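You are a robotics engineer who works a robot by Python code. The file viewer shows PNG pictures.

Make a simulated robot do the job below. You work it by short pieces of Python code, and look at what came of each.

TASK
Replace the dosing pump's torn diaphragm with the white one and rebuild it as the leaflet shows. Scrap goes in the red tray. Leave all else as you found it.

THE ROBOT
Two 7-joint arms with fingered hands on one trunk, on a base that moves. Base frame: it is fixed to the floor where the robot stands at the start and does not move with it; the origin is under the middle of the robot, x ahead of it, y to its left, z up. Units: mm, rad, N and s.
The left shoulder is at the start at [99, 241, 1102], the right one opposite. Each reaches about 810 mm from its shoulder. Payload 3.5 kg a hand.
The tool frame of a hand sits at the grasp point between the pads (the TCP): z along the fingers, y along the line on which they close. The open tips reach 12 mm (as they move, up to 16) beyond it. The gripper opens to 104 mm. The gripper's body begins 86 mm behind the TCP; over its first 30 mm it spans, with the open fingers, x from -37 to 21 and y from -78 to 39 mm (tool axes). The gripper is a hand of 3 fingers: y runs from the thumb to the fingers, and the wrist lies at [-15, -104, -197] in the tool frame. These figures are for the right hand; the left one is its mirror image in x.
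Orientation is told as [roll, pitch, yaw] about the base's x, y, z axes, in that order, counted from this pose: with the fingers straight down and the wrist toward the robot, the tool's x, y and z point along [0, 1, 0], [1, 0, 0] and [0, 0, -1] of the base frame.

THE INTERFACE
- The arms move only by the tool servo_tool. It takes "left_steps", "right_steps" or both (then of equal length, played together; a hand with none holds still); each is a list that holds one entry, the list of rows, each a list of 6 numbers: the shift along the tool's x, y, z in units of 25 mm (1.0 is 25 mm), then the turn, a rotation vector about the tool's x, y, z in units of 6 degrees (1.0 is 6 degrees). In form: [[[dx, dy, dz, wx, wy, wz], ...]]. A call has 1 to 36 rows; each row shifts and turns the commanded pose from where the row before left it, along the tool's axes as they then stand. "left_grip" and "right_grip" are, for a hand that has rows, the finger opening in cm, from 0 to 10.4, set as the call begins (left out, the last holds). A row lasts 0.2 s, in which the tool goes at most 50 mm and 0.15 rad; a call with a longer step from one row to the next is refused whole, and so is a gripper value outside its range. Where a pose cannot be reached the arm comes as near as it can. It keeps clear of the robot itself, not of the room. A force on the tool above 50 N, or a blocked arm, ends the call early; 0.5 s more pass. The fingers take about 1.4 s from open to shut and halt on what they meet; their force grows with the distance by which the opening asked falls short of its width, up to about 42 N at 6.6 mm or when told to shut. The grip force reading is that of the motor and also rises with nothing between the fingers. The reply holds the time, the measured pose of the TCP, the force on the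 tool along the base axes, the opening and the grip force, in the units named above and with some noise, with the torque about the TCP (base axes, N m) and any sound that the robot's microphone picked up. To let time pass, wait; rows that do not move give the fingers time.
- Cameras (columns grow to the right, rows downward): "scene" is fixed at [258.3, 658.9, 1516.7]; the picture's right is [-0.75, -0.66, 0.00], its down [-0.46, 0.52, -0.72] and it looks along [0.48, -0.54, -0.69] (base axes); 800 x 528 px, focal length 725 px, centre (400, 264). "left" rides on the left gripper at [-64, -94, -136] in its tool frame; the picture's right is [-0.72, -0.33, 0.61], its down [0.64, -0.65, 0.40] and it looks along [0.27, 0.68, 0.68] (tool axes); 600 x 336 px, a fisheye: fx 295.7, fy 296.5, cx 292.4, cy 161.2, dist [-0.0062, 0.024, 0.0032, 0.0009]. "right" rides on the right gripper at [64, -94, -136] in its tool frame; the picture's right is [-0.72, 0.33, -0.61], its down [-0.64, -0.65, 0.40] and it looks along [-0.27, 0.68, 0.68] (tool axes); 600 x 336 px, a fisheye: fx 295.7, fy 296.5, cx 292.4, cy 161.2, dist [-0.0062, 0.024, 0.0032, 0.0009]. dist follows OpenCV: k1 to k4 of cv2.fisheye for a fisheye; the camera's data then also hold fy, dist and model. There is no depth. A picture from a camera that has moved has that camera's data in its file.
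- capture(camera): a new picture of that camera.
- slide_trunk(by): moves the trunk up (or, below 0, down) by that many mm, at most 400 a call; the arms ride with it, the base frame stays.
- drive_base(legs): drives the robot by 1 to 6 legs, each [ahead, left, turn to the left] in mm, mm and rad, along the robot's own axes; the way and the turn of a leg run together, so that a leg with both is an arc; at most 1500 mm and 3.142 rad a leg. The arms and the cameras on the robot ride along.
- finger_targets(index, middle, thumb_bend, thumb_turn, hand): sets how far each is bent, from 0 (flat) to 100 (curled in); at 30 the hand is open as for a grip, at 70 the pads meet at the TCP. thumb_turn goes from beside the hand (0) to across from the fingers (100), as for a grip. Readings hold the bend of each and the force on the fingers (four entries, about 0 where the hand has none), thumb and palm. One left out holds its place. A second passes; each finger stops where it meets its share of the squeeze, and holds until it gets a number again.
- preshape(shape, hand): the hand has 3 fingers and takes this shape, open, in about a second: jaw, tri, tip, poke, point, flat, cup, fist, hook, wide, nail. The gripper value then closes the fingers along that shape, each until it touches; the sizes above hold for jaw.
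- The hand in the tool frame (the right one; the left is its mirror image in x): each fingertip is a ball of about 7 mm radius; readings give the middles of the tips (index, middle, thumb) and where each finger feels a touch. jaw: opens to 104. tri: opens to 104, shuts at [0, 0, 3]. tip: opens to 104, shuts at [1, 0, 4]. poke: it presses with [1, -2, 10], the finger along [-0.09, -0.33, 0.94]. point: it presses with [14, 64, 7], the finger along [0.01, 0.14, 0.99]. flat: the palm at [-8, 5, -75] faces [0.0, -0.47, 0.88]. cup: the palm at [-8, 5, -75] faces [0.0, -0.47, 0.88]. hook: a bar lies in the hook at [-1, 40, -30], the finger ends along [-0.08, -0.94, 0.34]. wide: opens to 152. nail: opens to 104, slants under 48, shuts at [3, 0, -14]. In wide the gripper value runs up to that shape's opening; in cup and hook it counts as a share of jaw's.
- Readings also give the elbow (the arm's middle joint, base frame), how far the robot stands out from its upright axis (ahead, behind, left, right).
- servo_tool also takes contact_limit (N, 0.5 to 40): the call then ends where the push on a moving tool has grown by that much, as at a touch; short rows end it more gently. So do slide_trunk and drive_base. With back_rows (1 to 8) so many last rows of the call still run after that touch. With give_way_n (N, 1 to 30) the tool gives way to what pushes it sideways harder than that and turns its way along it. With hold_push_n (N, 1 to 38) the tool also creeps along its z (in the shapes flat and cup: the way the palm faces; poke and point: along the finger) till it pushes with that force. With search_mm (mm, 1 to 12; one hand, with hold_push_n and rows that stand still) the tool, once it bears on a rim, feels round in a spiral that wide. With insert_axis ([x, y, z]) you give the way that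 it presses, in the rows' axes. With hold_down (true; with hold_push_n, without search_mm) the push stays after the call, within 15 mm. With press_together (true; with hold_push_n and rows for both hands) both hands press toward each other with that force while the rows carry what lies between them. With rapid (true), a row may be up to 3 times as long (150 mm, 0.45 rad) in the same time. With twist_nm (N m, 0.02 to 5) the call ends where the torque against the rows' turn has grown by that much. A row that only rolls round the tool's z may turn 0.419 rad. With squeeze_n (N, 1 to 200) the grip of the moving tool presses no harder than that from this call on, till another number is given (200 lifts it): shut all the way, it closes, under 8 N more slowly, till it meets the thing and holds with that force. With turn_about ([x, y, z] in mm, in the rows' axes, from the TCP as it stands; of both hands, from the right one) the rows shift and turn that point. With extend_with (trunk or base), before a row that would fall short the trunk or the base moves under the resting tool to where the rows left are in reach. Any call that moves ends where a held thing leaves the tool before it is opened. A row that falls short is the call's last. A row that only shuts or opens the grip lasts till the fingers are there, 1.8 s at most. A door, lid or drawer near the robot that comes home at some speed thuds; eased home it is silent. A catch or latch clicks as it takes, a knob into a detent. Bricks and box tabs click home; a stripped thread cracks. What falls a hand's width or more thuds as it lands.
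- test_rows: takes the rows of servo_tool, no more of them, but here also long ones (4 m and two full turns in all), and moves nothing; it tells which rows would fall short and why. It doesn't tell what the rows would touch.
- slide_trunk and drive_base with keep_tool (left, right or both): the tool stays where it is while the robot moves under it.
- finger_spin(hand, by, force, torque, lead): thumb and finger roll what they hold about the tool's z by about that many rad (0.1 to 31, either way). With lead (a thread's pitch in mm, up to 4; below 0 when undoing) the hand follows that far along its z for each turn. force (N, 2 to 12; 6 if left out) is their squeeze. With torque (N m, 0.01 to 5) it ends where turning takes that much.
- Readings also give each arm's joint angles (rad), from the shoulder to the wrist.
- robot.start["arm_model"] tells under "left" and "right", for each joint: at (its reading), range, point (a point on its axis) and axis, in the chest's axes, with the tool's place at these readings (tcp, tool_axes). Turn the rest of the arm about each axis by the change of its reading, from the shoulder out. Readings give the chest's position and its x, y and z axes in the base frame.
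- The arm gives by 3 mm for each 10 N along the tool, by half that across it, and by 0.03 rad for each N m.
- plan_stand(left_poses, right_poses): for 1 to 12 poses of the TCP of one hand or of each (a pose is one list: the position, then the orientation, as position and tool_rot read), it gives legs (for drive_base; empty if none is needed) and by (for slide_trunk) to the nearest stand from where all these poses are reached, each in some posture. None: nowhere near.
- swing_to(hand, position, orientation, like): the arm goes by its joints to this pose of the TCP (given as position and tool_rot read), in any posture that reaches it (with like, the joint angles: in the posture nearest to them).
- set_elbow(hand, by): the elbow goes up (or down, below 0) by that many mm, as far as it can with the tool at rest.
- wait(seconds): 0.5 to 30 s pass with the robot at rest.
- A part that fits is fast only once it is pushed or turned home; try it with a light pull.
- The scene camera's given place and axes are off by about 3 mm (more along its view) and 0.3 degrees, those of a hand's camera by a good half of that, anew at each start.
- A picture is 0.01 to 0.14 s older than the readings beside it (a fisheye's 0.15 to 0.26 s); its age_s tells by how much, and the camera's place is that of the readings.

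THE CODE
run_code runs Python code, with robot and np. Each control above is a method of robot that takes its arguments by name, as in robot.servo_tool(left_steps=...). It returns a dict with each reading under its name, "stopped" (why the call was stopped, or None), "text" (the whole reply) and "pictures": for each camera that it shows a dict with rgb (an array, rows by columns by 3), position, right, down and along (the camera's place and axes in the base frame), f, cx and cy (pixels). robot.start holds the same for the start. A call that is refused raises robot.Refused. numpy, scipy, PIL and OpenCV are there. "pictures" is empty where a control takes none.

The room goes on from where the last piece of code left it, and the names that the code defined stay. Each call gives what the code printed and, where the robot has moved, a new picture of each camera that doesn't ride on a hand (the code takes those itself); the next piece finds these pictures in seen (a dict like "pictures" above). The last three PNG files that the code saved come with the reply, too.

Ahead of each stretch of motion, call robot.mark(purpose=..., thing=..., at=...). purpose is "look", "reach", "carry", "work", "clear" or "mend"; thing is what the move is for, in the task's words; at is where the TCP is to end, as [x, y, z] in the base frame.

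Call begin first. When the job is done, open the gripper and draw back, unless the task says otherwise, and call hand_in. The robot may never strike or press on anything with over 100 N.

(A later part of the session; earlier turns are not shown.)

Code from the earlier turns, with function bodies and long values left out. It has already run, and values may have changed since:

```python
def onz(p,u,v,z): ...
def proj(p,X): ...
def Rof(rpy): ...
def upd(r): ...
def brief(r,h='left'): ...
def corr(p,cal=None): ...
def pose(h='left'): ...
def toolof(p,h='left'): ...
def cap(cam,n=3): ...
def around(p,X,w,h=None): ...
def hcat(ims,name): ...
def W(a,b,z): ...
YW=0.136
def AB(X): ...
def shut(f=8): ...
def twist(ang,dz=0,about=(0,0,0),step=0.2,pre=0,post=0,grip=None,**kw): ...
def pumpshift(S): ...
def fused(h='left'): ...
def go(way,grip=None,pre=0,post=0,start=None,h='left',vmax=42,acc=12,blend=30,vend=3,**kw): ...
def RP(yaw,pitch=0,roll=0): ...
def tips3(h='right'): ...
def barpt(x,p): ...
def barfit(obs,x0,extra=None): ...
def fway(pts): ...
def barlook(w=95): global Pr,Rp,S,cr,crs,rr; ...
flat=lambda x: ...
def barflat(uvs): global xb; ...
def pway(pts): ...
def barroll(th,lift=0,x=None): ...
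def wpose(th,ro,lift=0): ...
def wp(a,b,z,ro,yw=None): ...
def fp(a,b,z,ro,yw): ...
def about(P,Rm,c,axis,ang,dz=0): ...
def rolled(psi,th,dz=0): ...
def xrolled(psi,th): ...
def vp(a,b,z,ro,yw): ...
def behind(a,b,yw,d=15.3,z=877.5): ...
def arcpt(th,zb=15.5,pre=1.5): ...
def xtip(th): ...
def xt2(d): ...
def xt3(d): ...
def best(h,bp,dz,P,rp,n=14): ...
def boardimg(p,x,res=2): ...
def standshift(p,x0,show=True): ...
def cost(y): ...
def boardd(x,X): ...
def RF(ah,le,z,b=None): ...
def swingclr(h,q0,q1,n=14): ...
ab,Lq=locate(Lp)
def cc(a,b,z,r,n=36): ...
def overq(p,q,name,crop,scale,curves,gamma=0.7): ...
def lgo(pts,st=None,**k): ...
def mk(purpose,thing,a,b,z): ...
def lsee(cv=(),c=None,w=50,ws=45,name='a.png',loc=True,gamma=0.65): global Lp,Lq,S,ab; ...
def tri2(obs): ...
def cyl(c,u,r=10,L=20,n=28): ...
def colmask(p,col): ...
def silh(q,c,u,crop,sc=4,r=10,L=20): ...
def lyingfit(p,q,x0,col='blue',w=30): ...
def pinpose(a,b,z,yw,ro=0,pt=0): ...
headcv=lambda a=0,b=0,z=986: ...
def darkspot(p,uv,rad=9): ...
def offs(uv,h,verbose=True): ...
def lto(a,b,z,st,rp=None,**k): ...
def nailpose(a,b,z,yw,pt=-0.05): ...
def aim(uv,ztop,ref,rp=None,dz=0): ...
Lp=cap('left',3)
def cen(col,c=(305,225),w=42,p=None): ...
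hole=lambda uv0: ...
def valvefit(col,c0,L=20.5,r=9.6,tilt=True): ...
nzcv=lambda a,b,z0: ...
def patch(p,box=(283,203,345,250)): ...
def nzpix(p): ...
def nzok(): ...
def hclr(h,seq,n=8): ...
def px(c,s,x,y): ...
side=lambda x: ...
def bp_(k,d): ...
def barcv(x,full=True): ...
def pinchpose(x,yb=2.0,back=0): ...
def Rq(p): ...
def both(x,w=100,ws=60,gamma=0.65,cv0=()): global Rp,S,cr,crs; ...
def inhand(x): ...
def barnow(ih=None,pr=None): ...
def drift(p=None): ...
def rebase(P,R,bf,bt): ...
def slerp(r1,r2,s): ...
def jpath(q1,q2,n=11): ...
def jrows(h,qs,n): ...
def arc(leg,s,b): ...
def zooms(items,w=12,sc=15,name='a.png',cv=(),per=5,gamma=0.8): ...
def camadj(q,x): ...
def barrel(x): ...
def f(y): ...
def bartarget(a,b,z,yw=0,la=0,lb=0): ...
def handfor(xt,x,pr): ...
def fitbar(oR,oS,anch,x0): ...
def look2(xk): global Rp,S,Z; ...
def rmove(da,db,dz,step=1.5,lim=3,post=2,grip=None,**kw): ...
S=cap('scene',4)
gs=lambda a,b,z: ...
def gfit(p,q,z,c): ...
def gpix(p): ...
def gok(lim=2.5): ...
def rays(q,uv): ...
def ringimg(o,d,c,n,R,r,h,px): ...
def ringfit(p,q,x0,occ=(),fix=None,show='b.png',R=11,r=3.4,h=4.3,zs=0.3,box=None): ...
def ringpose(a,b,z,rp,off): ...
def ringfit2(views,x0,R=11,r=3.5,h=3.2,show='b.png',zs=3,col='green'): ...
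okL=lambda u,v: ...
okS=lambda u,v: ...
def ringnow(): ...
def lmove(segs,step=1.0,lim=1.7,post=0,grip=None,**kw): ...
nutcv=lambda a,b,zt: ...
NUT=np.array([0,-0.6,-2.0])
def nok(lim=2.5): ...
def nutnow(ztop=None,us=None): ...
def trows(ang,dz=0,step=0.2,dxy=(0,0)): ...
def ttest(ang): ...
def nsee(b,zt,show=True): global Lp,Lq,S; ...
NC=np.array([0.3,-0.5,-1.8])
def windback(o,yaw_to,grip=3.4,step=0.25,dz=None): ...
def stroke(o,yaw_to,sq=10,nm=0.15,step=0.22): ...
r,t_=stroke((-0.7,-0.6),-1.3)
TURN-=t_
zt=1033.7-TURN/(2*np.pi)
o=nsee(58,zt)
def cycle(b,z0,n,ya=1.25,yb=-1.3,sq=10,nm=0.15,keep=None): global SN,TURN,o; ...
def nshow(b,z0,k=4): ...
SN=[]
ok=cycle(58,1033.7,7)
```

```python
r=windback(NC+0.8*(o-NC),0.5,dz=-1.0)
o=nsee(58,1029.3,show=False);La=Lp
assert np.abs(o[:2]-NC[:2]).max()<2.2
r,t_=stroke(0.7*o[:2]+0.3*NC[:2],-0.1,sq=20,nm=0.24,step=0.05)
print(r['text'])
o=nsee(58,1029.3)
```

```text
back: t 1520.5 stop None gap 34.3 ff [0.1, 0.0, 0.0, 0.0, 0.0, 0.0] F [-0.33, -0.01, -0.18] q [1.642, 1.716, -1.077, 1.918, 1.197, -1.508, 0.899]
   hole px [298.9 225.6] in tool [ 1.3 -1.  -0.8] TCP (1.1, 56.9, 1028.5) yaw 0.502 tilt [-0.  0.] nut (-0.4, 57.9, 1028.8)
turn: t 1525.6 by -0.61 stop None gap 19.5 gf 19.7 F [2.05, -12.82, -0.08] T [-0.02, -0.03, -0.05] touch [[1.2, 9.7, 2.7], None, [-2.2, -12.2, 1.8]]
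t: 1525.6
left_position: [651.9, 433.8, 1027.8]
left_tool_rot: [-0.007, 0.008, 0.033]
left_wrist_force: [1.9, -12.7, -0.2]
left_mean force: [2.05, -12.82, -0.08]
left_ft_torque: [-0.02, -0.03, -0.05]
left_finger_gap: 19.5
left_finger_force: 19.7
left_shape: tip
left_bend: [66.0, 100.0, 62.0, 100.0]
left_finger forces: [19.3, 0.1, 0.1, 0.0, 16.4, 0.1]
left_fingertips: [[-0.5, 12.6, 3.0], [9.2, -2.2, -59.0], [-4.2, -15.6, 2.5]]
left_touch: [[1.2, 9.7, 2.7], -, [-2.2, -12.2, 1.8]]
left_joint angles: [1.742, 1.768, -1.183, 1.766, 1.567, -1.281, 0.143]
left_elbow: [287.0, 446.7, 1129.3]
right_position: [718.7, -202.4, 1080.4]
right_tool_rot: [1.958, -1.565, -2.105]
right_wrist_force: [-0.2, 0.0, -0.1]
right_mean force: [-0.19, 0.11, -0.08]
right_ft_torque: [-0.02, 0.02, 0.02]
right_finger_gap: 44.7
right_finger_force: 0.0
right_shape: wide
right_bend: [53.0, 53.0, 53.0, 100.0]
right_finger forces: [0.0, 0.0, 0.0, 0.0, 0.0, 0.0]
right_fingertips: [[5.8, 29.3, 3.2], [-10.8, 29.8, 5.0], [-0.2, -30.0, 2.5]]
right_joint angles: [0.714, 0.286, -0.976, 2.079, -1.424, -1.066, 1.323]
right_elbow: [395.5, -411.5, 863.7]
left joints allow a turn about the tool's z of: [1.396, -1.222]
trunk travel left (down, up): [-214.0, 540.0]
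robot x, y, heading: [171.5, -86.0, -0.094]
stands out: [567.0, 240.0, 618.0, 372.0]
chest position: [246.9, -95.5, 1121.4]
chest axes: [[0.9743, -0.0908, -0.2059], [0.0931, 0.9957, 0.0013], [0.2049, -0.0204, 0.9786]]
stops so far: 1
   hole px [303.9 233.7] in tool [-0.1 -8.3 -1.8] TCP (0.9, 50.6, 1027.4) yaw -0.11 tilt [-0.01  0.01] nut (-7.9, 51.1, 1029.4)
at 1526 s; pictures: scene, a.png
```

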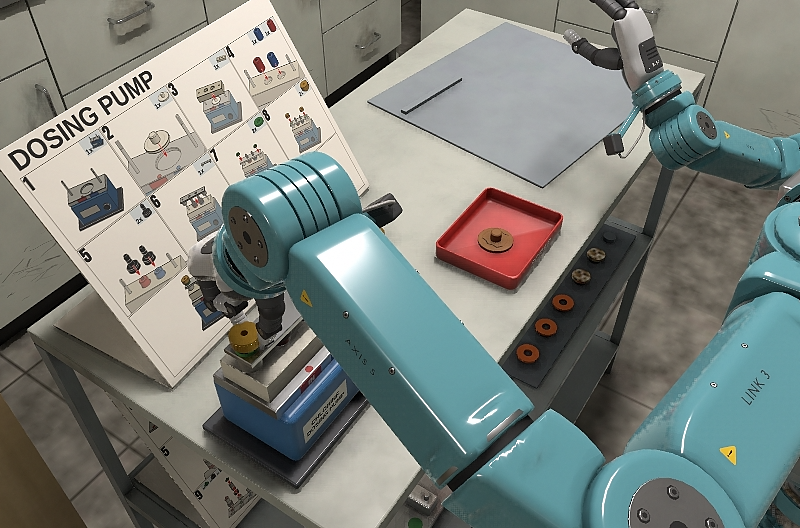

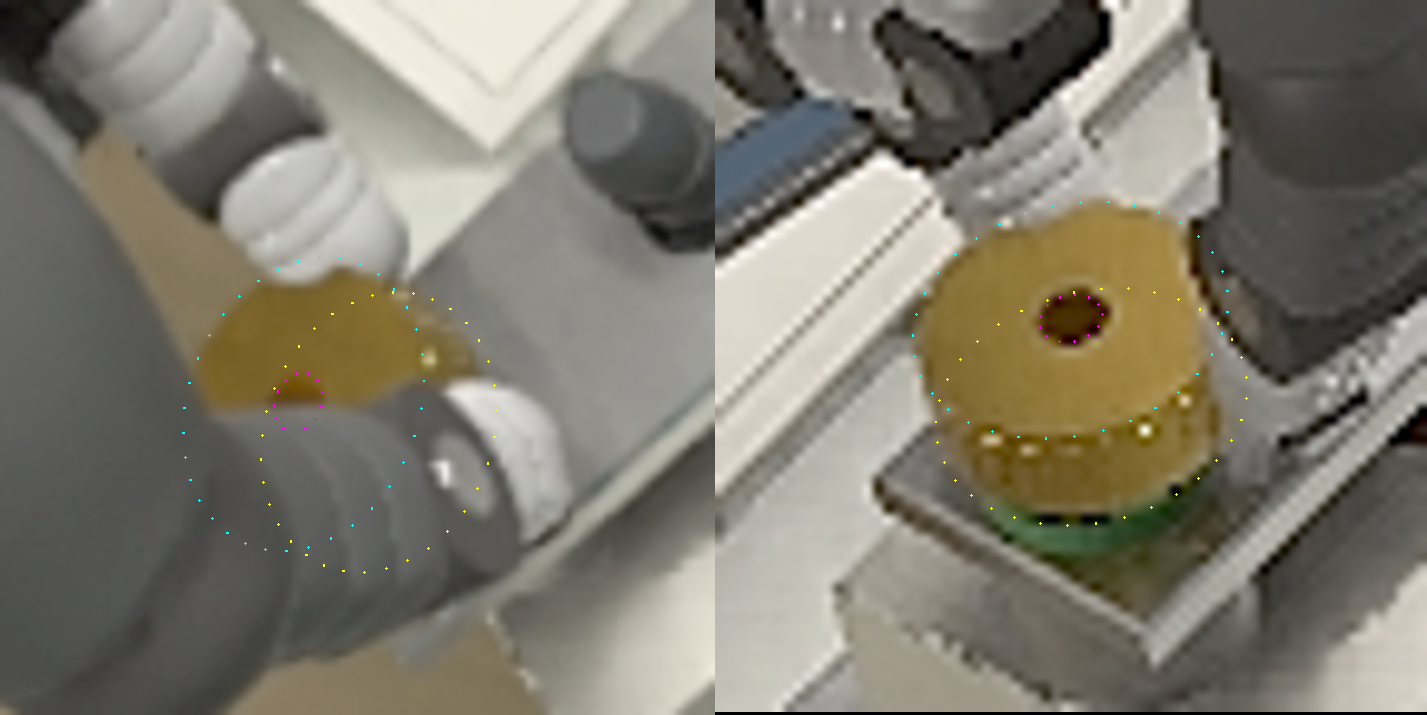

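```python
mk('clear','thumb nut',0,56,1056)
r=brief(robot.servo_tool(left_steps=[[[0]*6]*2],left_grip=3.8))
assert r['left_finger_gap']>32
s0=AB(fused()[0]);print(s0)
r=go([(W(s0[0],s0[1],1044),fused()[1]),(W(2,45,1058),RP(YW))],vmax=12,acc=5,vend=4,blend=6,post=2)
lsee(nutcv(0,58,1029.3),c=(0,58,1022),w=60,ws=30)
try: pumpshift(S)
except Exception as e: print(e)
uL=darkspot(Lp,proj(Lq,W(0,58,1029.3))[0],6);uS=darkspot(S,proj(corr(S),W(0,58,1029.3))[0],5);print(uL,uS,AB(tri2([(Lq,uL),(corr(S),uS)])[0]))
```

```text
t 1528.1 stop: None | P [650.8, 432.3, 1027.3] rot [-0.009, 0.008, 0.03] F [-0.1, 0.6, 0.3] T [-0.01, -0.01, -0.02] gap 39.5 gf 0.0 
    tips [[-0.2, 26.4, 3.9], [8.7, -4.0, -47.7], [-0.1, -27.2, 2.9]] ff [0.1, 0.0, 0.0, 0.0, 0.0, 0.0]
    > left_mean force: [-0.76, -1.51, -0.05]
    > right_mean force: [0.12, -0.19, -0.08]
    > left joints allow a turn about the tool's z of: [1.571, -1.222]
    > stops so far: 1
(0.7, 49.4, 1026.6)
t 1529.8 stop: None | P [652.1, 434.3, 1060.2] rot [0.002, -0.004, 0.15] F [0.6, 0.4, -0.7] T [-0.04, 0.0, 0.01] gap 39.5 gf 0.1 
    tips [[-0.2, 26.4, 3.9], [8.9, -3.9, -47.1], [-0.1, -27.2, 2.9]] ff [0.0, 0.1, 0.1, 0.0, 0.1, 0.1]
    > left_mean force: [-0.16, 0.24, 0.08]
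    > right_mean force: [0.13, 0.25, -0.02]
    > left joints allow a turn about the tool's z of: [1.396, -1.047]
    > stops so far: 1
    rows 6 camP [ 653.5  433.5 1058.4] [0.0038, -0.0044, 0.1505] q [1.77, 1.717, -1.056, 1.768, 1.48, -1.438, 0.284] elbow [303.4, 446.6, 1125.0]
    red (array([422.18, 264.68]), 65)    blue (array([460.95, 235.38]), 67)
    shift [-0.5  -0.39  0.61] res [-0.12  0.01  0.13 -0.01] TCP a,b,z [   3.13   51.43 1058.97] yaw 0.0063
    tips [(29.5, 51.4, 1055.2), (-1.0, 60.1, 1106.1), (-24.1, 51.2, 1055.9)]
    crop (267, 185, 387, 305) 6.333333333333333 (214, 308, 274, 368) 12.666666666666666
pump shift [-1.17  0.6 ] turn 0.0046 n 2 res [-0.11 -0.02  0.11  0.02]
[320.54 246.01] [243.75 332.61] (-1.8, 58.8, 1030.9)
at 1530 s; pictures: scene, a.png
```

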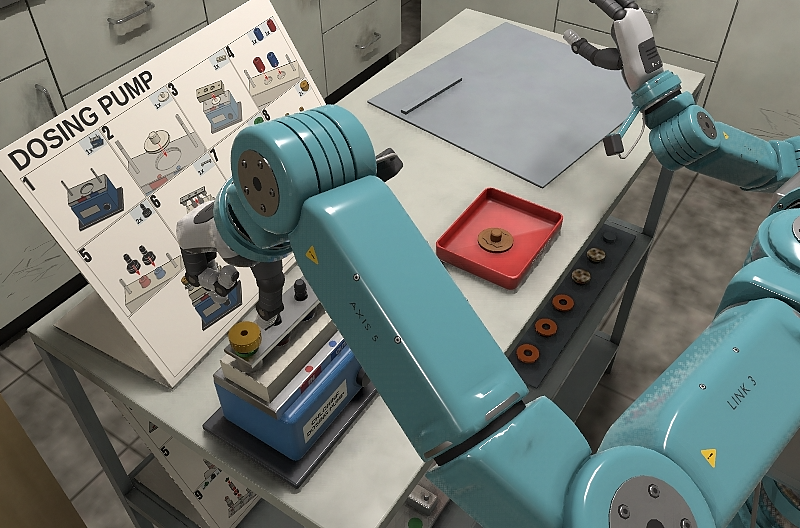

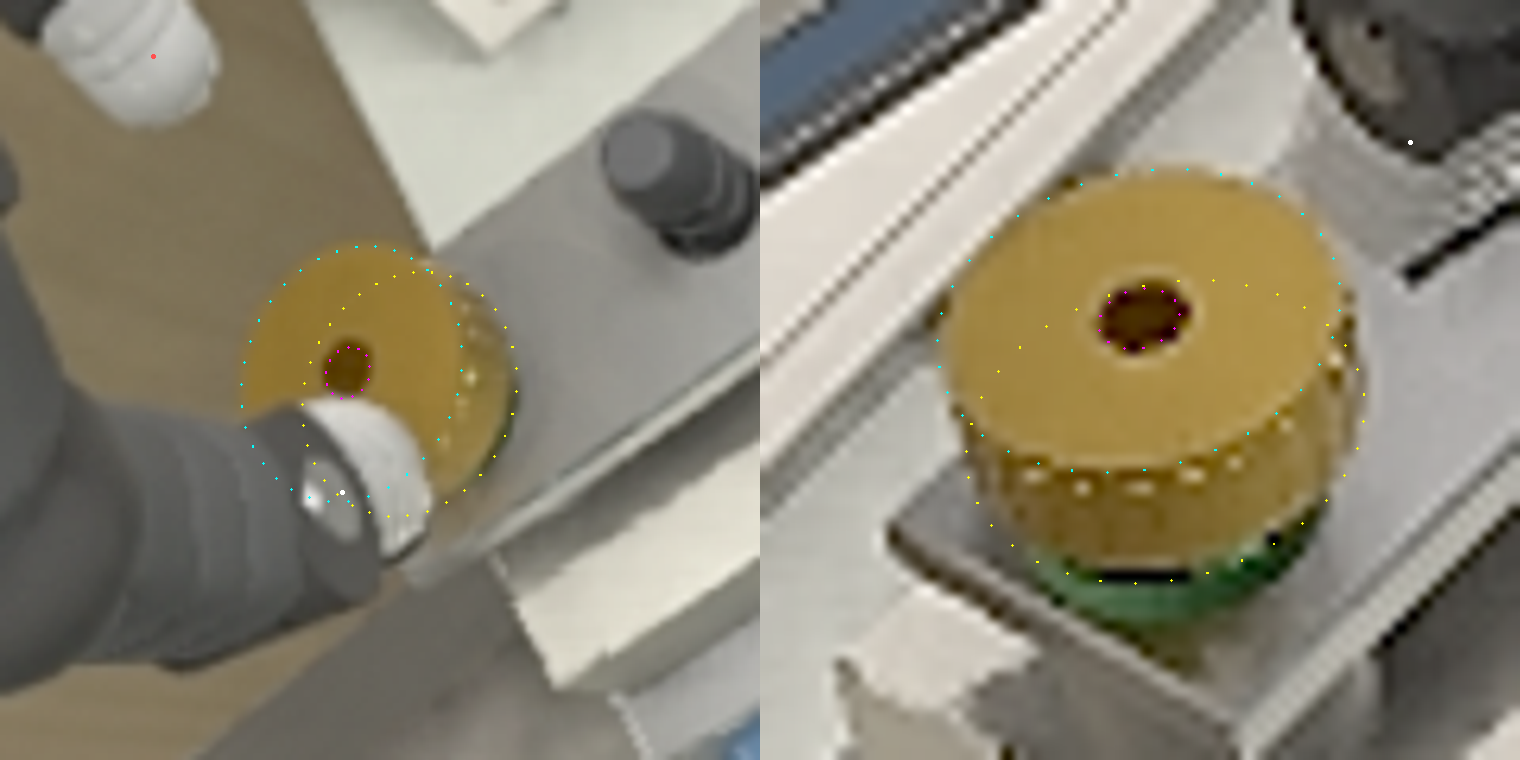

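```python
uS=darkspot(S,(374.5,232.5),4);cN=AB(onz(corr(S),*uS,876.5));print(cN)
mk('reach','second thumb nut',cN[0],cN[1],874)
rp=RP(YW)
way=[(W(8,-130,1058),rp),(W(58,-245,970),rp),pinpose(cN[0],cN[1],925,0),pinpose(cN[0],cN[1],898,0)]
print(hclr('left',way+[pinpose(cN[0],cN[1],870.5,0)]))
r=go(way,grip=4.0,vmax=38,acc=9,post=2,blend=[30,30,15])
lsee(nutcv(*cN),c=(cN[0],cN[1],880),w=60,ws=30,loc=False)
uv=darkspot(Lp,proj(Lq,W(*cN))[0],7);print(uv,AB(onz(Lq,*uv,876.5)))
```

```text
(84.7, -256.1, 876.5)
[90, 47, 34, 22]
t 1533.5 stop: None | P [778.6, 143.0, 899.4] rot [0.004, -0.004, 0.15] F [0.5, 0.2, 0.2] T [-0.02, 0.01, -0.01] gap 41.1 gf 0.2 
    tips [[0.3, 26.9, 4.7], [8.9, -3.9, -47.1], [-0.2, -27.5, 3.1]] ff [0.1, 0.1, 0.0, 0.0, 0.0, 0.0]
    > left_mean force: [0.45, -0.03, -0.01]
    > right_mean force: [0.22, -0.19, -0.2]
    > left joints allow a turn about the tool's z of: [2.618, -2.618]
    > stops so far: 1
    rows 16 camP [779.2 142.4 901.1] [0.0032, -0.0053, 0.1497] q [1.536, 0.981, -1.243, 1.934, 0.876, -1.459, 1.154] elbow [502.9, 361.1, 1058.1]
cam TCP [  86.3 -254.3  901.1] fused (85.7, -254.7, 900.0)
    tips [(113.2, -253.8, 896.5), (82.1, -245.6, 948.2), (58.8, -254.6, 897.9)]
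    crop (263, 171, 383, 291) 6.333333333333333 (343, 199, 403, 259) 12.666666666666666
[326.06 230.51] (86.2, -257.0, 876.5)
at 1534 s; pictures: scene, a.png
```

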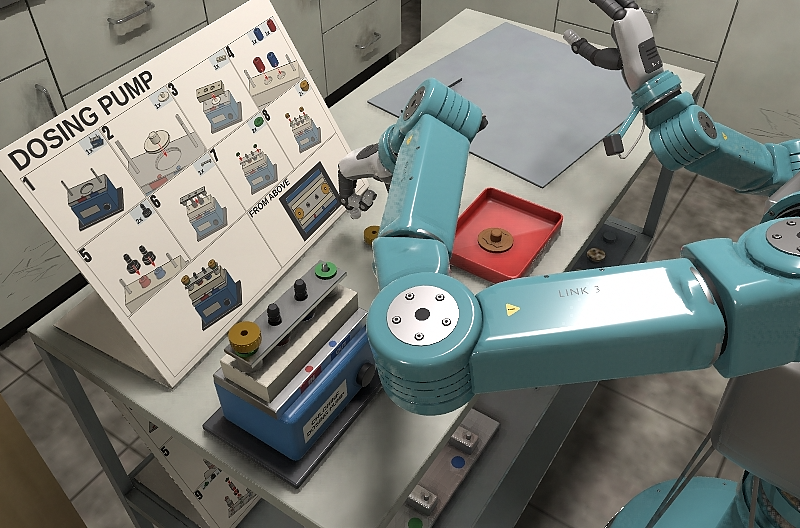

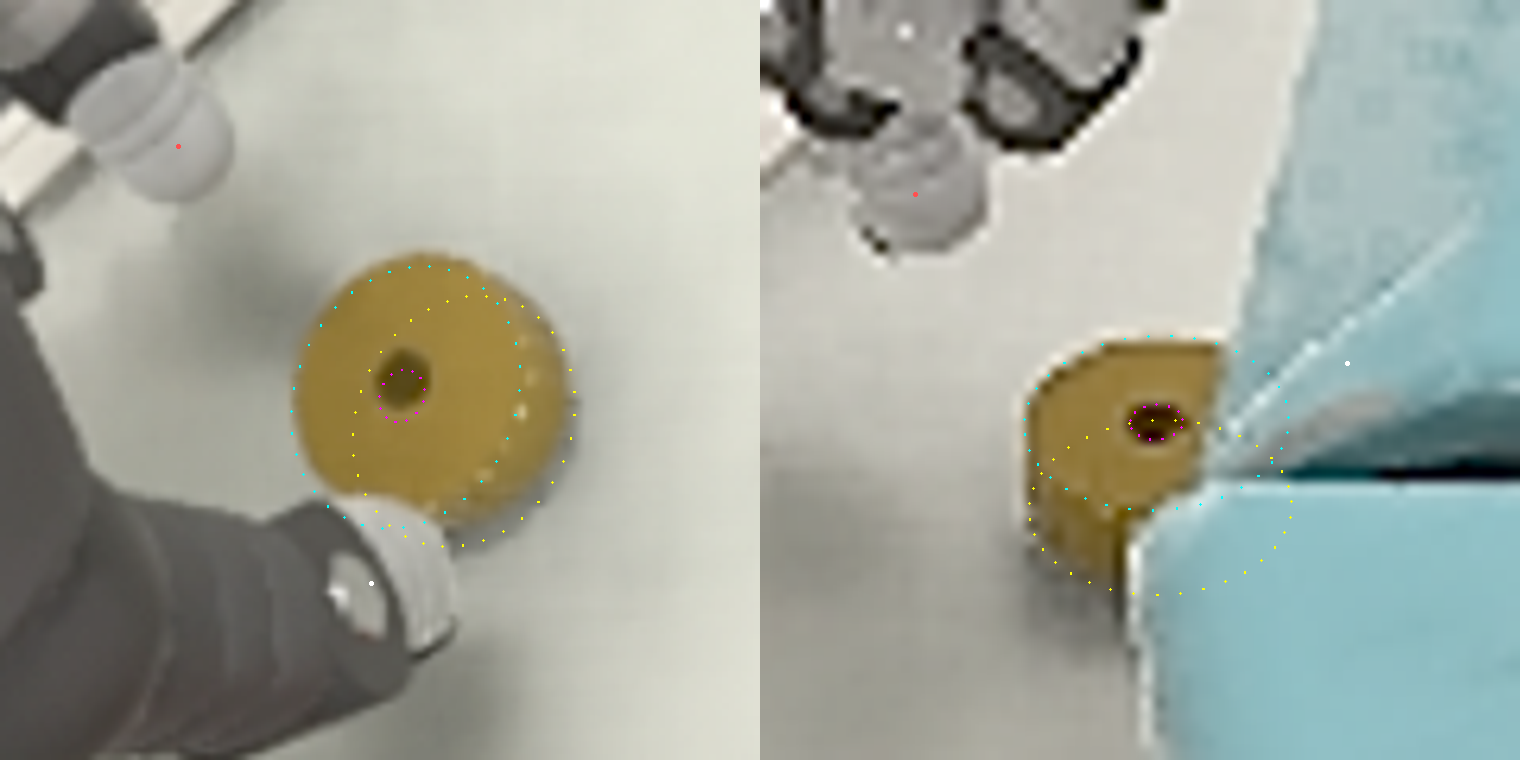

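```python
tg,rp,st=aim(uv,877.0,np.array([-0.3,-0.6,-2.0]),rp=RP(YW))
r=go([(tg+[0,0,13],rp),(tg,rp)],start=st,grip=3.7,vmax=9,acc=4,vend=2,post=2,blend=6)
lsee(nutcv(85.7,-257,876.5),c=(85.7,-257,874),w=50,ws=30,loc=False)
uv=darkspot(Lp,proj(Lq,W(85.7,-257,876.5))[0],7);print(uv,AB(onz(Lq,*uv,876.5)),'ref',proj(Lq,toolof(Lp)[0]+Rof(toolof(Lp)[1])@NUT))
```

```text
part (85.9, -257.2, 877.0) move [  0.2  -2.6 -26.1]
t 1535.0 stop: None | P [780.4, 139.7, 875.0] rot [0.001, 0.003, 0.143] F [0.2, 0.3, 0.7] T [0.0, 0.03, -0.01] gap 35.5 gf 0.1 
    tips [[0.5, 25.9, 3.8], [8.9, -3.9, -47.1], [-0.3, -26.7, 2.8]] ff [0.0, 0.0, 0.0, 0.1, 0.0, 0.0]
    > left_mean force: [-0.05, 0.24, 0.44]
    > right_mean force: [0.12, 0.01, 0.47]
    > left joints allow a turn about the tool's z of: [2.618, -2.443]
    > stops so far: 1
    rows 5 camP [778.8 140.3 875. ] [-0.0012, 0.0036, 0.1423] q [1.487, 0.976, -1.278, 1.915, 0.836, -1.396, 1.169] elbow [499.9, 359.7, 1053.7]
cam TCP [  85.6 -256.4  875. ] fused (86.0, -257.5, 874.7)
    tips [(111.5, -256.0, 871.1), (81.9, -247.4, 922.1), (58.9, -256.7, 872.3)]
    crop (252, 173, 352, 273) 7.6 (343, 202, 403, 262) 12.666666666666666
[300.36 224.17] (84.3, -256.7, 876.5) ref [[299.06 223.33]]
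at 1535 s; pictures: scene, a.png
```

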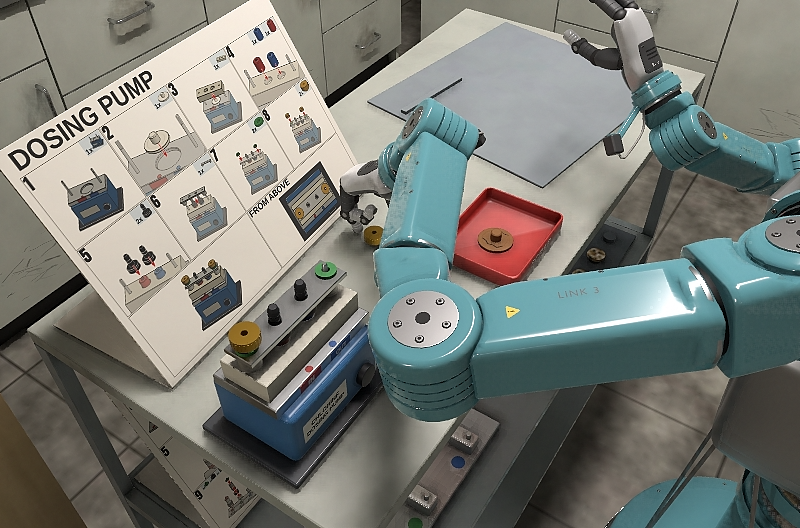

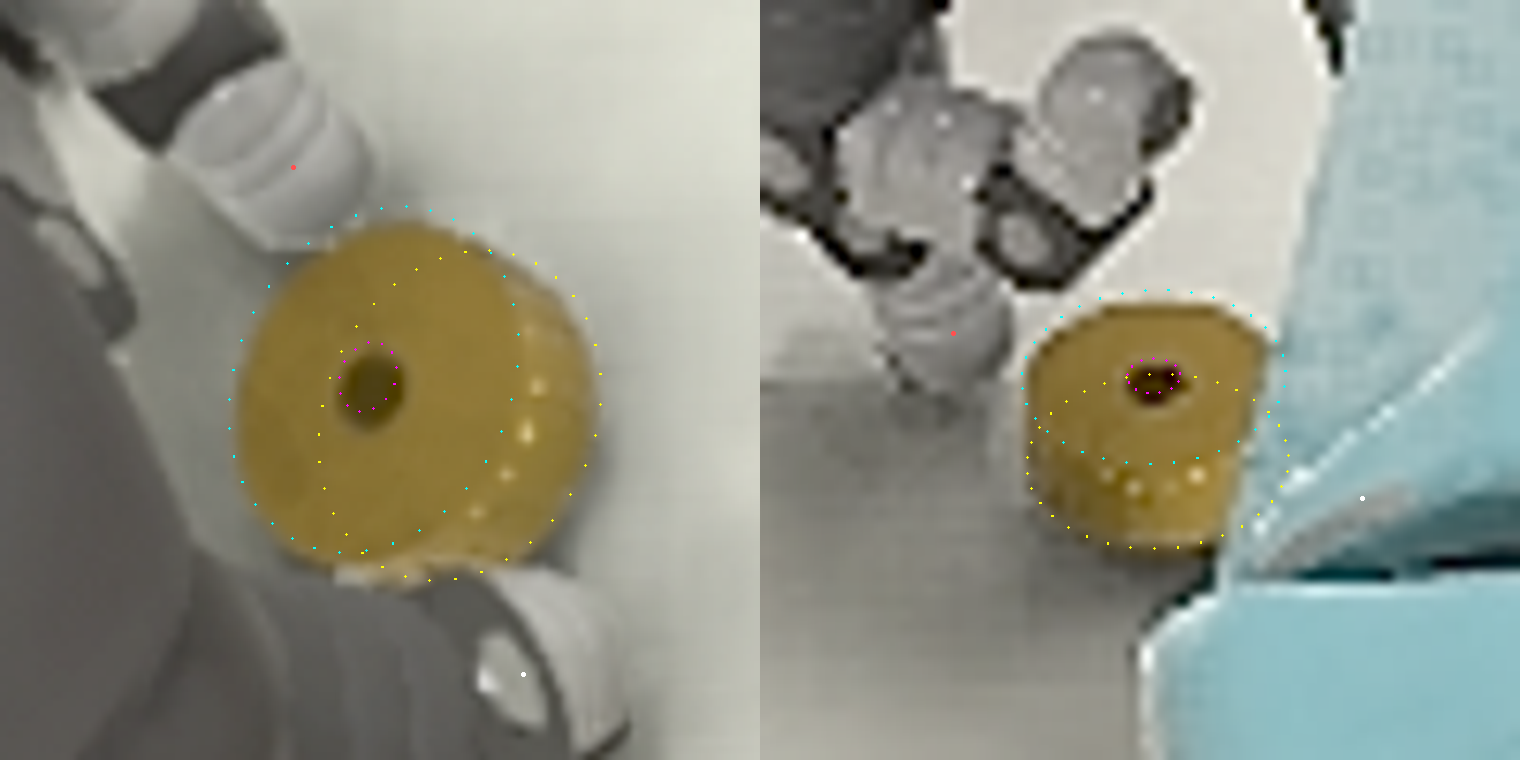

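```python
r=shut(12)
Lp0=cap('left',3);n0=darkspot(Lp0,(299,223.5),7);print('hole',n0)
assert 19<r['left_finger_gap']<28
mk('carry','second thumb nut',0.6,-58,1032)
s0=AB(fused()[0])
r=lto(s0[0]-2,s0[1],s0[2]+16,s0,vmax=6,acc=3,vend=3,post=2)
nok();Pc,rc=pose();X=AB(Pc+Rof(rc)@NUT);lsee(nutcv(*X),w=50,ws=30,loc=False)
```

```text
t 1536.6 stop: None | P [780.4, 139.8, 874.8] rot [0.001, 0.003, 0.143] F [-0.6, 0.6, -1.0] T [-0.01, -0.01, 0.01] gap 22.1 gf 11.8 
    tips [[0.8, 17.0, 3.9], [7.6, -3.3, -52.6], [0.2, -20.8, 2.5]] ff [11.8, 0.0, 0.0, 0.0, 11.9, 0.0]
    > left_mean force: [0.05, 0.1, 0.31]
    > left_touch: [[0.7, 11.6, 2.8], -, [-0.8, -15.2, 2.4]]
    > right_mean force: [0.07, 0.2, 0.01]
    > left joints allow a turn about the tool's z of: [2.618, -2.443]
    > stops so far: 1
hole [300.44 224.24]
t 1537.9 stop: None | P [777.5, 142.0, 891.4] rot [0.001, 0.001, 0.143] F [-0.1, -0.1, -0.2] T [-0.07, 0.02, -0.01] gap 22.1 gf 12.4 
    tips [[0.8, 17.0, 3.9], [7.9, -3.4, -57.3], [0.2, -20.8, 2.5]] ff [11.8, 0.0, 0.1, 0.1, 11.9, 0.1]
    > left_mean force: [0.24, 0.32, -0.15]
    > left_touch: [[-0.5, 12.3, 3.6], -, [-0.5, -15.1, 2.9]]
    > right_mean force: [-0.07, 0.06, -0.57]
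    > left joints allow a turn about the tool's z of: [2.618, -2.618]
    > stops so far: 1
    rows 4 camP [777.  139.2 890.9] [-0.0024, 0.0034, 0.1402] q [1.513, 0.979, -1.257, 1.929, 0.866, -1.429, 1.157] elbow [501.0, 359.5, 1058.0]
   gf 12.4 hole [300.42 224.19] ref [300.44 224.24]
cam TCP [  83.7 -257.2  890.9] fused (83.8, -256.6, 890.9)
    tips [(100.7, -256.5, 886.9), (80.5, -249.2, 948.2), (62.9, -256.9, 888.5)]
    crop (250, 173, 350, 273) 7.6 (344, 193, 404, 253) 12.666666666666666
at 1538 s; pictures: scene, a.png
```

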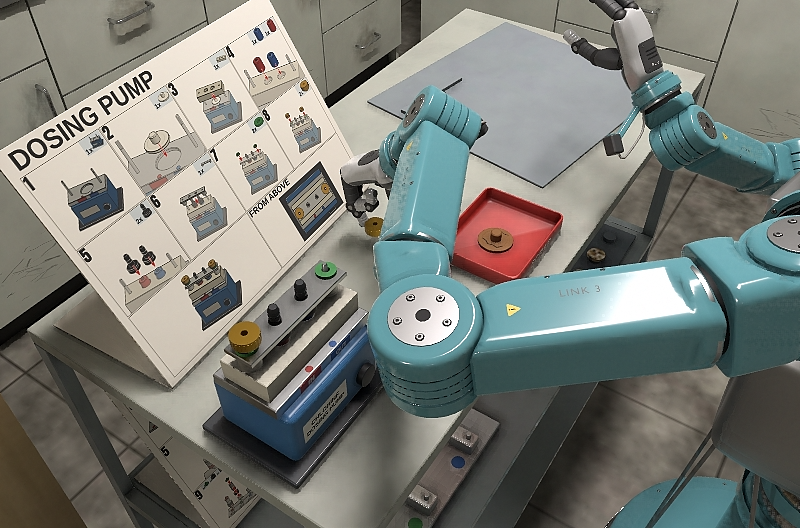

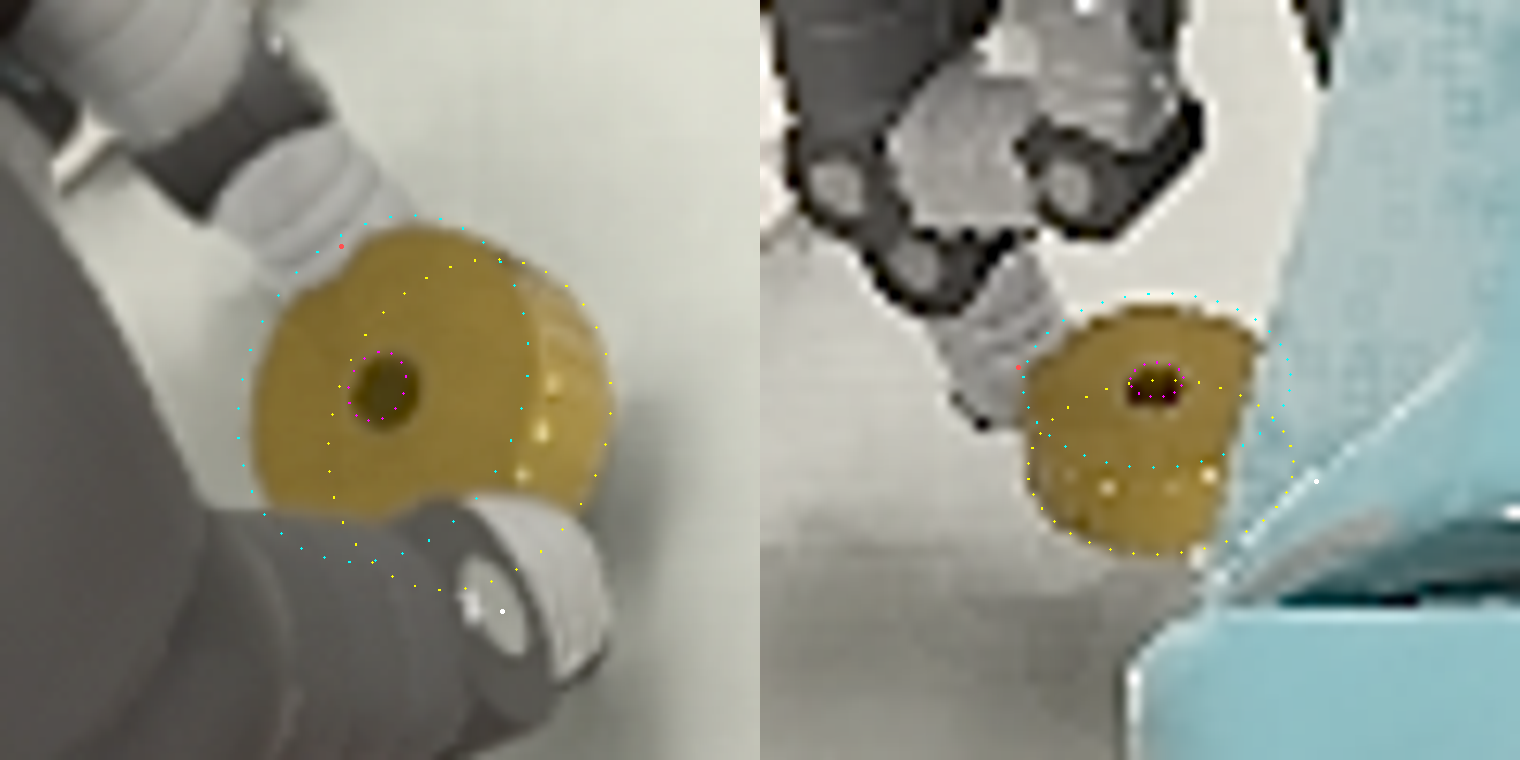

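```python
rp=RP(YW);NUTh=np.array([-0.2,-1.2,-1.5])
r=go([(W(68,-248,925),rp),(W(28,-175,1010),rp),(W(10,-120,1048),rp),ringpose(0,-62,1053,rp,NUTh),ringpose(0,-58,1042.5,rp,NUTh)],vmax=15,acc=4,vend=2,blend=[25,30,20,8],post=2)
nok();lsee(nutcv(0,-58,1042.5)+[cc(0,-58,1021.5,2.5,14)],c=(0,-58,1032),w=50,ws=30)
X=nutnow()
```

```text
t 1543.2 stop: None | P [667.4, 326.6, 1041.7] rot [0.001, 0.003, 0.143] F [-0.6, 0.2, -0.4] T [-0.02, -0.02, -0.03] gap 21.7 gf 12.7 
    tips [[0.8, 17.0, 3.9], [7.9, -3.4, -57.3], [-1.4, -19.8, 3.1]] ff [11.4, 0.0, 0.0, 0.0, 11.5, 0.0]
    > left_mean force: [0.2, -0.01, -0.31]
    > left_touch: [[0.2, 11.9, 4.4], -, [-1.1, -14.9, 3.3]]
    > right_mean force: [0.12, -0.45, 0.27]
    > left joints allow a turn about the tool's z of: [1.92, -0.698]
    > stops so far: 1
    rows 24 camP [ 666.3  324.5 1040.9] [-0.0019, 0.002, 0.1421] q [1.674, 1.599, -0.958, 2.046, 1.4, -1.503, 0.658] elbow [336.5, 442.5, 1113.5]
   gf 12.7 hole [300.83 224.33] ref [300.44 224.24]
    red (array([304.73, 327.81]), 48)    blue (array([339.84, 308.01]), 50)
    shift [ 0.62  0.34 -0.41] res [ 0.07 -0.12 -0.06  0.1 ] TCP a,b,z [   1.34  -57.71 1040.47] yaw -0.002
    tips [(18.3, -57.0, 1036.5), (-1.9, -49.7, 1097.8), (-18.5, -59.1, 1037.4)]
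    crop (259, 178, 359, 278) 7.6 (293, 225, 353, 285) 12.666666666666666
hole px [300.82 224.29] at hand height (-0.2, -58.3, 1042.0)
scene px [322.92 248.19] triangulated (-0.2, -58.2, 1041.8) [ 0.08  0.09 -0.14 -0.13] in tool [-0.5  -1.51 -1.31]
at 1543 s; pictures: scene, a.png
```

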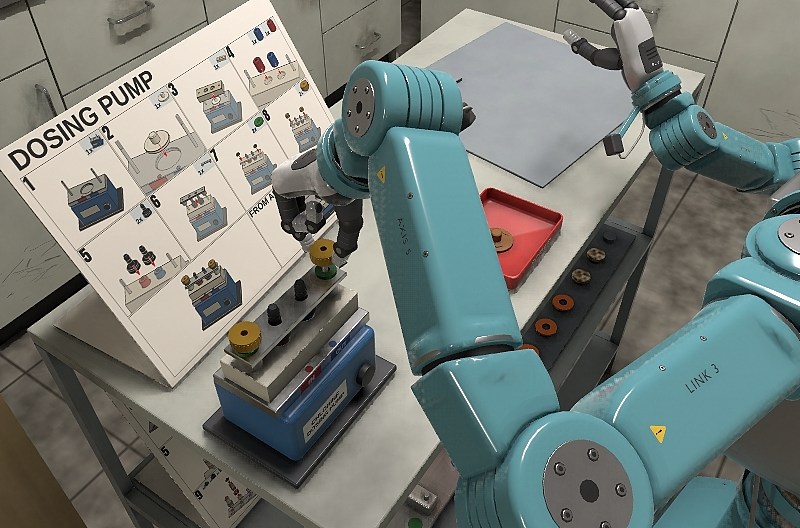

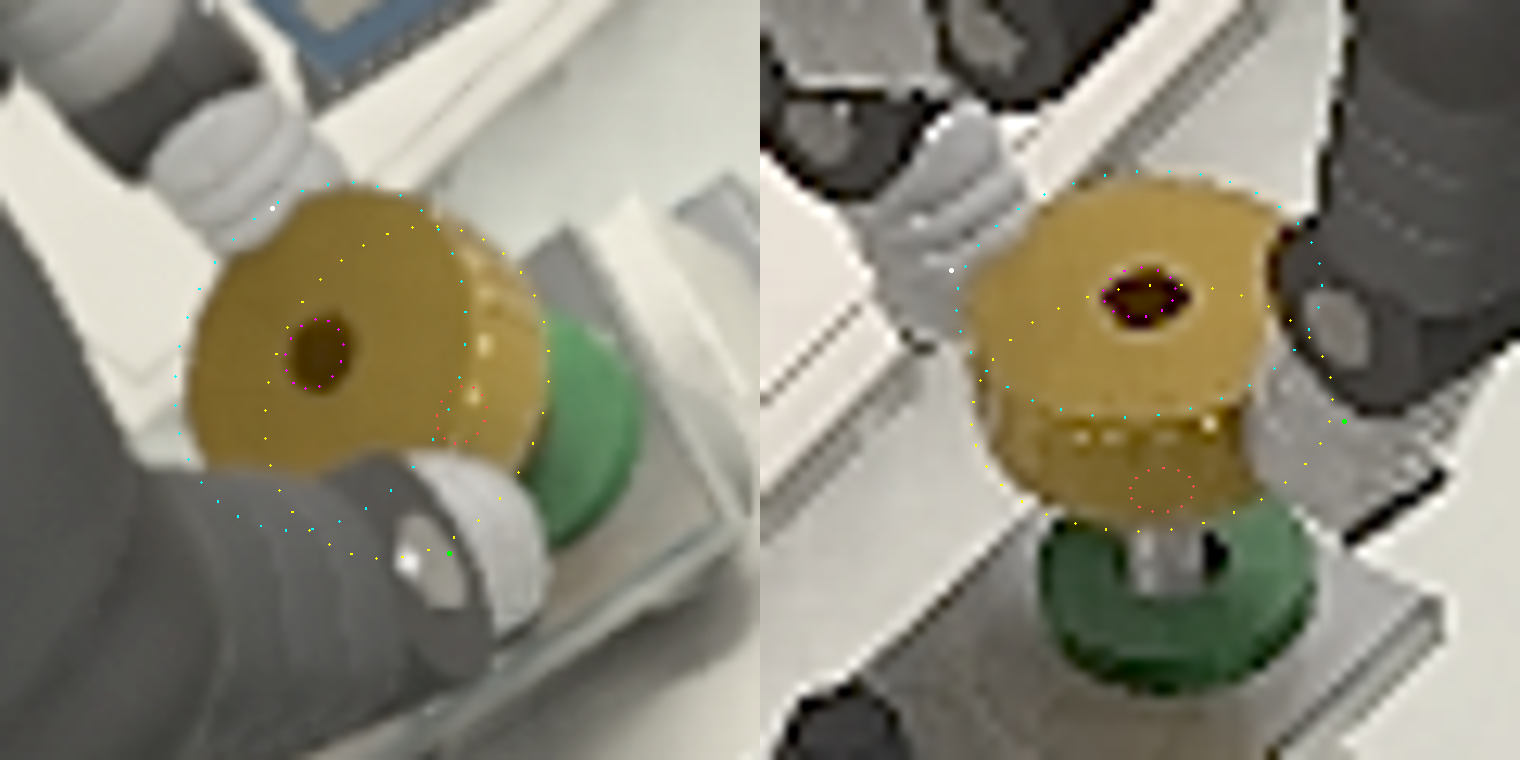

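```python
NUTh=np.array([-0.5,-1.5,-1.4])
r=lmove([(0.2,0.2,-3),(0,0,-8)],step=1.0,lim=1.8)
lsee(nutcv(0,-58,1033.7),c=(0,-58,1028),w=50,ws=30);X=nutnow()
for a_ in (-1.3,1.25): print(a_,ttest(a_))
```

```text
t 1546.0 stop: stopped in row 11 (left hand): the force on the tool changed by as much as was asked; the commanded pose now lies on the row's line, as far along as the tool got | P [667.8, 326.1, 1033.6] rot [0.001, 0.003, 0.143] F [-1.1, -0.7, -0.9] T [0.0, 0.0, 0.0] gap 21.8 gf 11.8 
    tips [[0.6, 16.2, 4.4], [7.9, -3.4, -57.3], [-1.4, -19.8, 3.1]] ff [11.0, 0.0, 0.0, 0.0, 11.5, 0.0]
    > left_touch: [[-0.3, 12.2, 3.4], -, [-0.7, -15.4, 2.9]]
    > left joints allow a turn about the tool's z of: [1.92, -0.698]
    > stops so far: 1
    > stopped in row 11 (left hand): the force on the tool changed by as much as was asked; the commanded pose now lies on the row's line, as far along as the tool got
    red (array([299.63, 328.8 ]), 51)    blue (array([335.4 , 308.51]), 54)
    shift [ 1.04  0.06 -0.4 ] res [ 0.02 -0.17 -0.01  0.14] TCP a,b,z [   2.27  -57.27 1031.79] yaw -0.0032
    tips [(18.4, -56.7, 1027.3), (-0.8, -49.3, 1089.1), (-17.6, -58.6, 1028.8)]
    crop (256, 177, 356, 277) 7.6 (293, 228, 353, 288) 12.666666666666666
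hole px [300.89 224.61] at hand height (0.6, -57.8, 1033.2)
scene px [322.95 254.57] triangulated (0.4, -57.8, 1033.3) [ 0.08  0.1  -0.15 -0.15] in tool [-0.58 -1.86 -1.52]
-1.3 every row is in reach
1.25 every row is in reach
at 1546 s; pictures: scene, a.png
```

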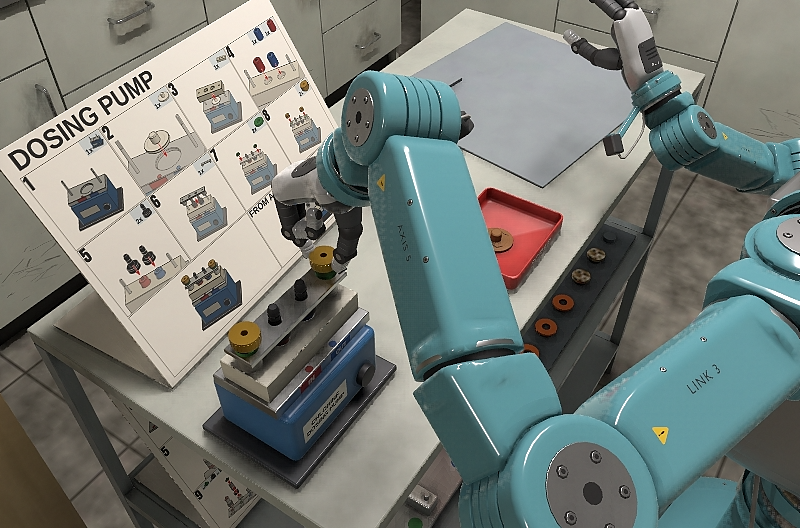

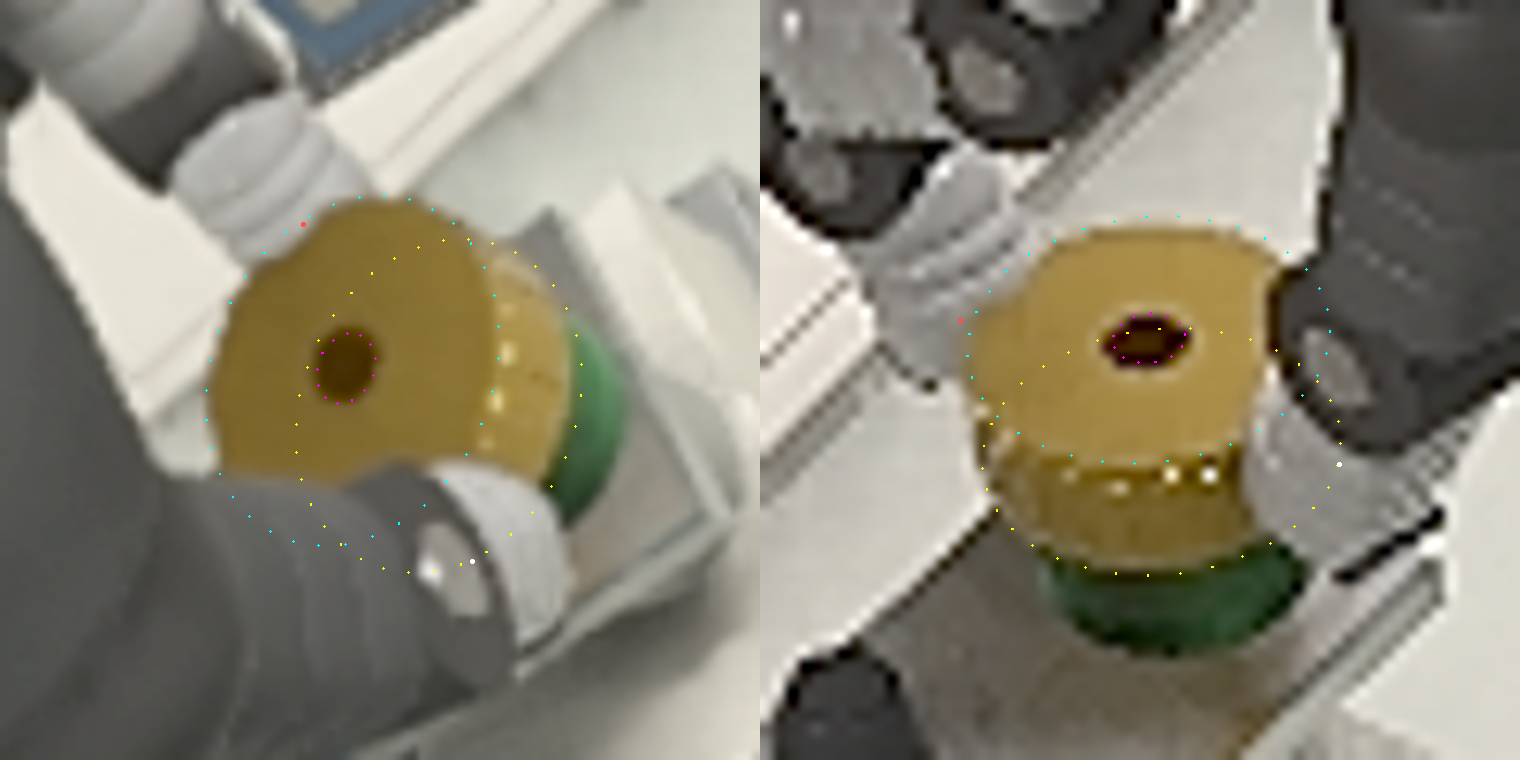

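```python
mk('work','second thumb nut',0,-58,1028)
r=twist(-1.3,dz=-0.6,about=(-0.6,-1.6,0),step=0.16,post=2,twist_nm=0.2)
assert r['stopped'] is None
TURN=1.3;SN=[]
o=nsee(-58,1033.3,show=False)
ok=cycle(-58,1033.5,3);nshow(-58,1033.5);print(ok)
```

```text
t 1548.8 stop: None | P [666.7, 325.1, 1033.6] rot [-0.002, 0.0, -1.153] F [-2.7, 1.9, -0.5] T [-0.04, -0.03, 0.04] gap 19.5 gf 12.1 
    tips [[0.3, 17.4, 4.3], [7.9, -3.4, -57.3], [-1.4, -19.8, 3.1]] ff [10.3, 0.0, 0.0, 0.1, 12.7, 0.0]
    > left_mean force: [-1.37, 0.9, 0.2]
    > left_touch: [[1.2, 12.0, 3.5], -, [-0.7, -15.8, 3.5]]
    > right_mean force: [-0.12, -0.18, 0.0]
    > left joints allow a turn about the tool's z of: [0.698, -2.094]
    > stops so far: 1
   hole px [301.4 223.4] in tool [-0.7 -0.8 -0.7] TCP (0.7, -58.3, 1032.6) yaw -1.298 tilt [-0.  0.] nut (0.0, -57.2, 1032.8)
back: t 1553.3 stop None gap 32.1 ff [0.1, 0.0, 0.0, 0.0, 0.0, 0.0] F [0.12, 0.16, -0.17] q [2.602, 1.19, -2.108, 1.957, 1.34, -2.019, 2.037]
   hole px [297.1 223.3] in tool [ 1.   0.1 -2.3] TCP (1.1, -58.9, 1031.0) yaw 1.254 tilt [-0.  0.] nut (0.9, -58.1, 1033.0)
turn: t 1558.0 by -2.56 stop None gap 21.1 gf 9.9 F [0.34, 0.94, 0.04] T [0.0, 0.0, -0.01] touch [[-0.5, 12.4, 3.9], None, [1.3, -15.5, 2.9]]
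   hole px [297.9 224.7] in tool [ 1.3 -0.6 -1.6] TCP (-0.7, -59.4, 1031.3) yaw -1.307 tilt [ 0. -0.] nut (1.1, -58.4, 1032.9)
   turns 0.61
back: t 1562.5 stop None gap 34.4 ff [0.1, 0.1, 0.0, 0.0, 0.0, 0.1] F [-0.55, 0.03, 0.29] q [2.644, 1.182, -2.155, 1.962, 1.353, -2.011, 2.04]
   hole px [299.4 222.3] in tool [-0.4 -0.1 -1.8] TCP (0.4, -58.9, 1031.1) yaw 1.255 tilt [-0. -0.] nut (0.4, -58.6, 1033.7)
turn: t 1567.0 by -2.56 stop None gap 22.7 gf 10.0 F [1.18, 2.57, 0.27] T [0.0, -0.05, 0.02] touch [[-0.6, 12.2, 4.0], None, [0.3, -14.7, 2.4]]
   hole px [299.9 224.7] in tool [ 0.2 -1.3 -1.3] TCP (-0.3, -59.3, 1031.1) yaw -1.303 tilt [0. 0.] nut (-0.2, -58.4, 1032.2)
   turns 1.02
back: t 1571.5 stop None gap 34.8 ff [0.0, 0.0, 0.0, 0.1, 0.0, 0.1] F [-0.11, 0.02, -0.01] q [2.618, 1.185, -2.133, 1.962, 1.346, -2.012, 2.039]
   hole px [298.2 220.5] in tool [-0.1  1.6 -1.6] TCP (-0.9, -59.1, 1030.8) yaw 1.251 tilt [ 0. -0.] nut (-0.5, -57.7, 1032.3)
turn: t 1576.0 by -2.55 stop None gap 22.6 gf 10.1 F [0.48, 0.43, -0.33] T [-0.01, -0.01, 0.02] touch [[0.8, 13.7, 3.5], None, [1.6, -14.3, 2.8]]
   hole px [298.5 222.4] in tool [-0.3 -0.3 -2.7] TCP (-0.2, -57.1, 1029.4) yaw -1.304 tilt [0.   0.01] nut (-1.0, -57.2, 1032.1)
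   turns 1.43
True
at 1576 s; pictures: scene, a.png
```

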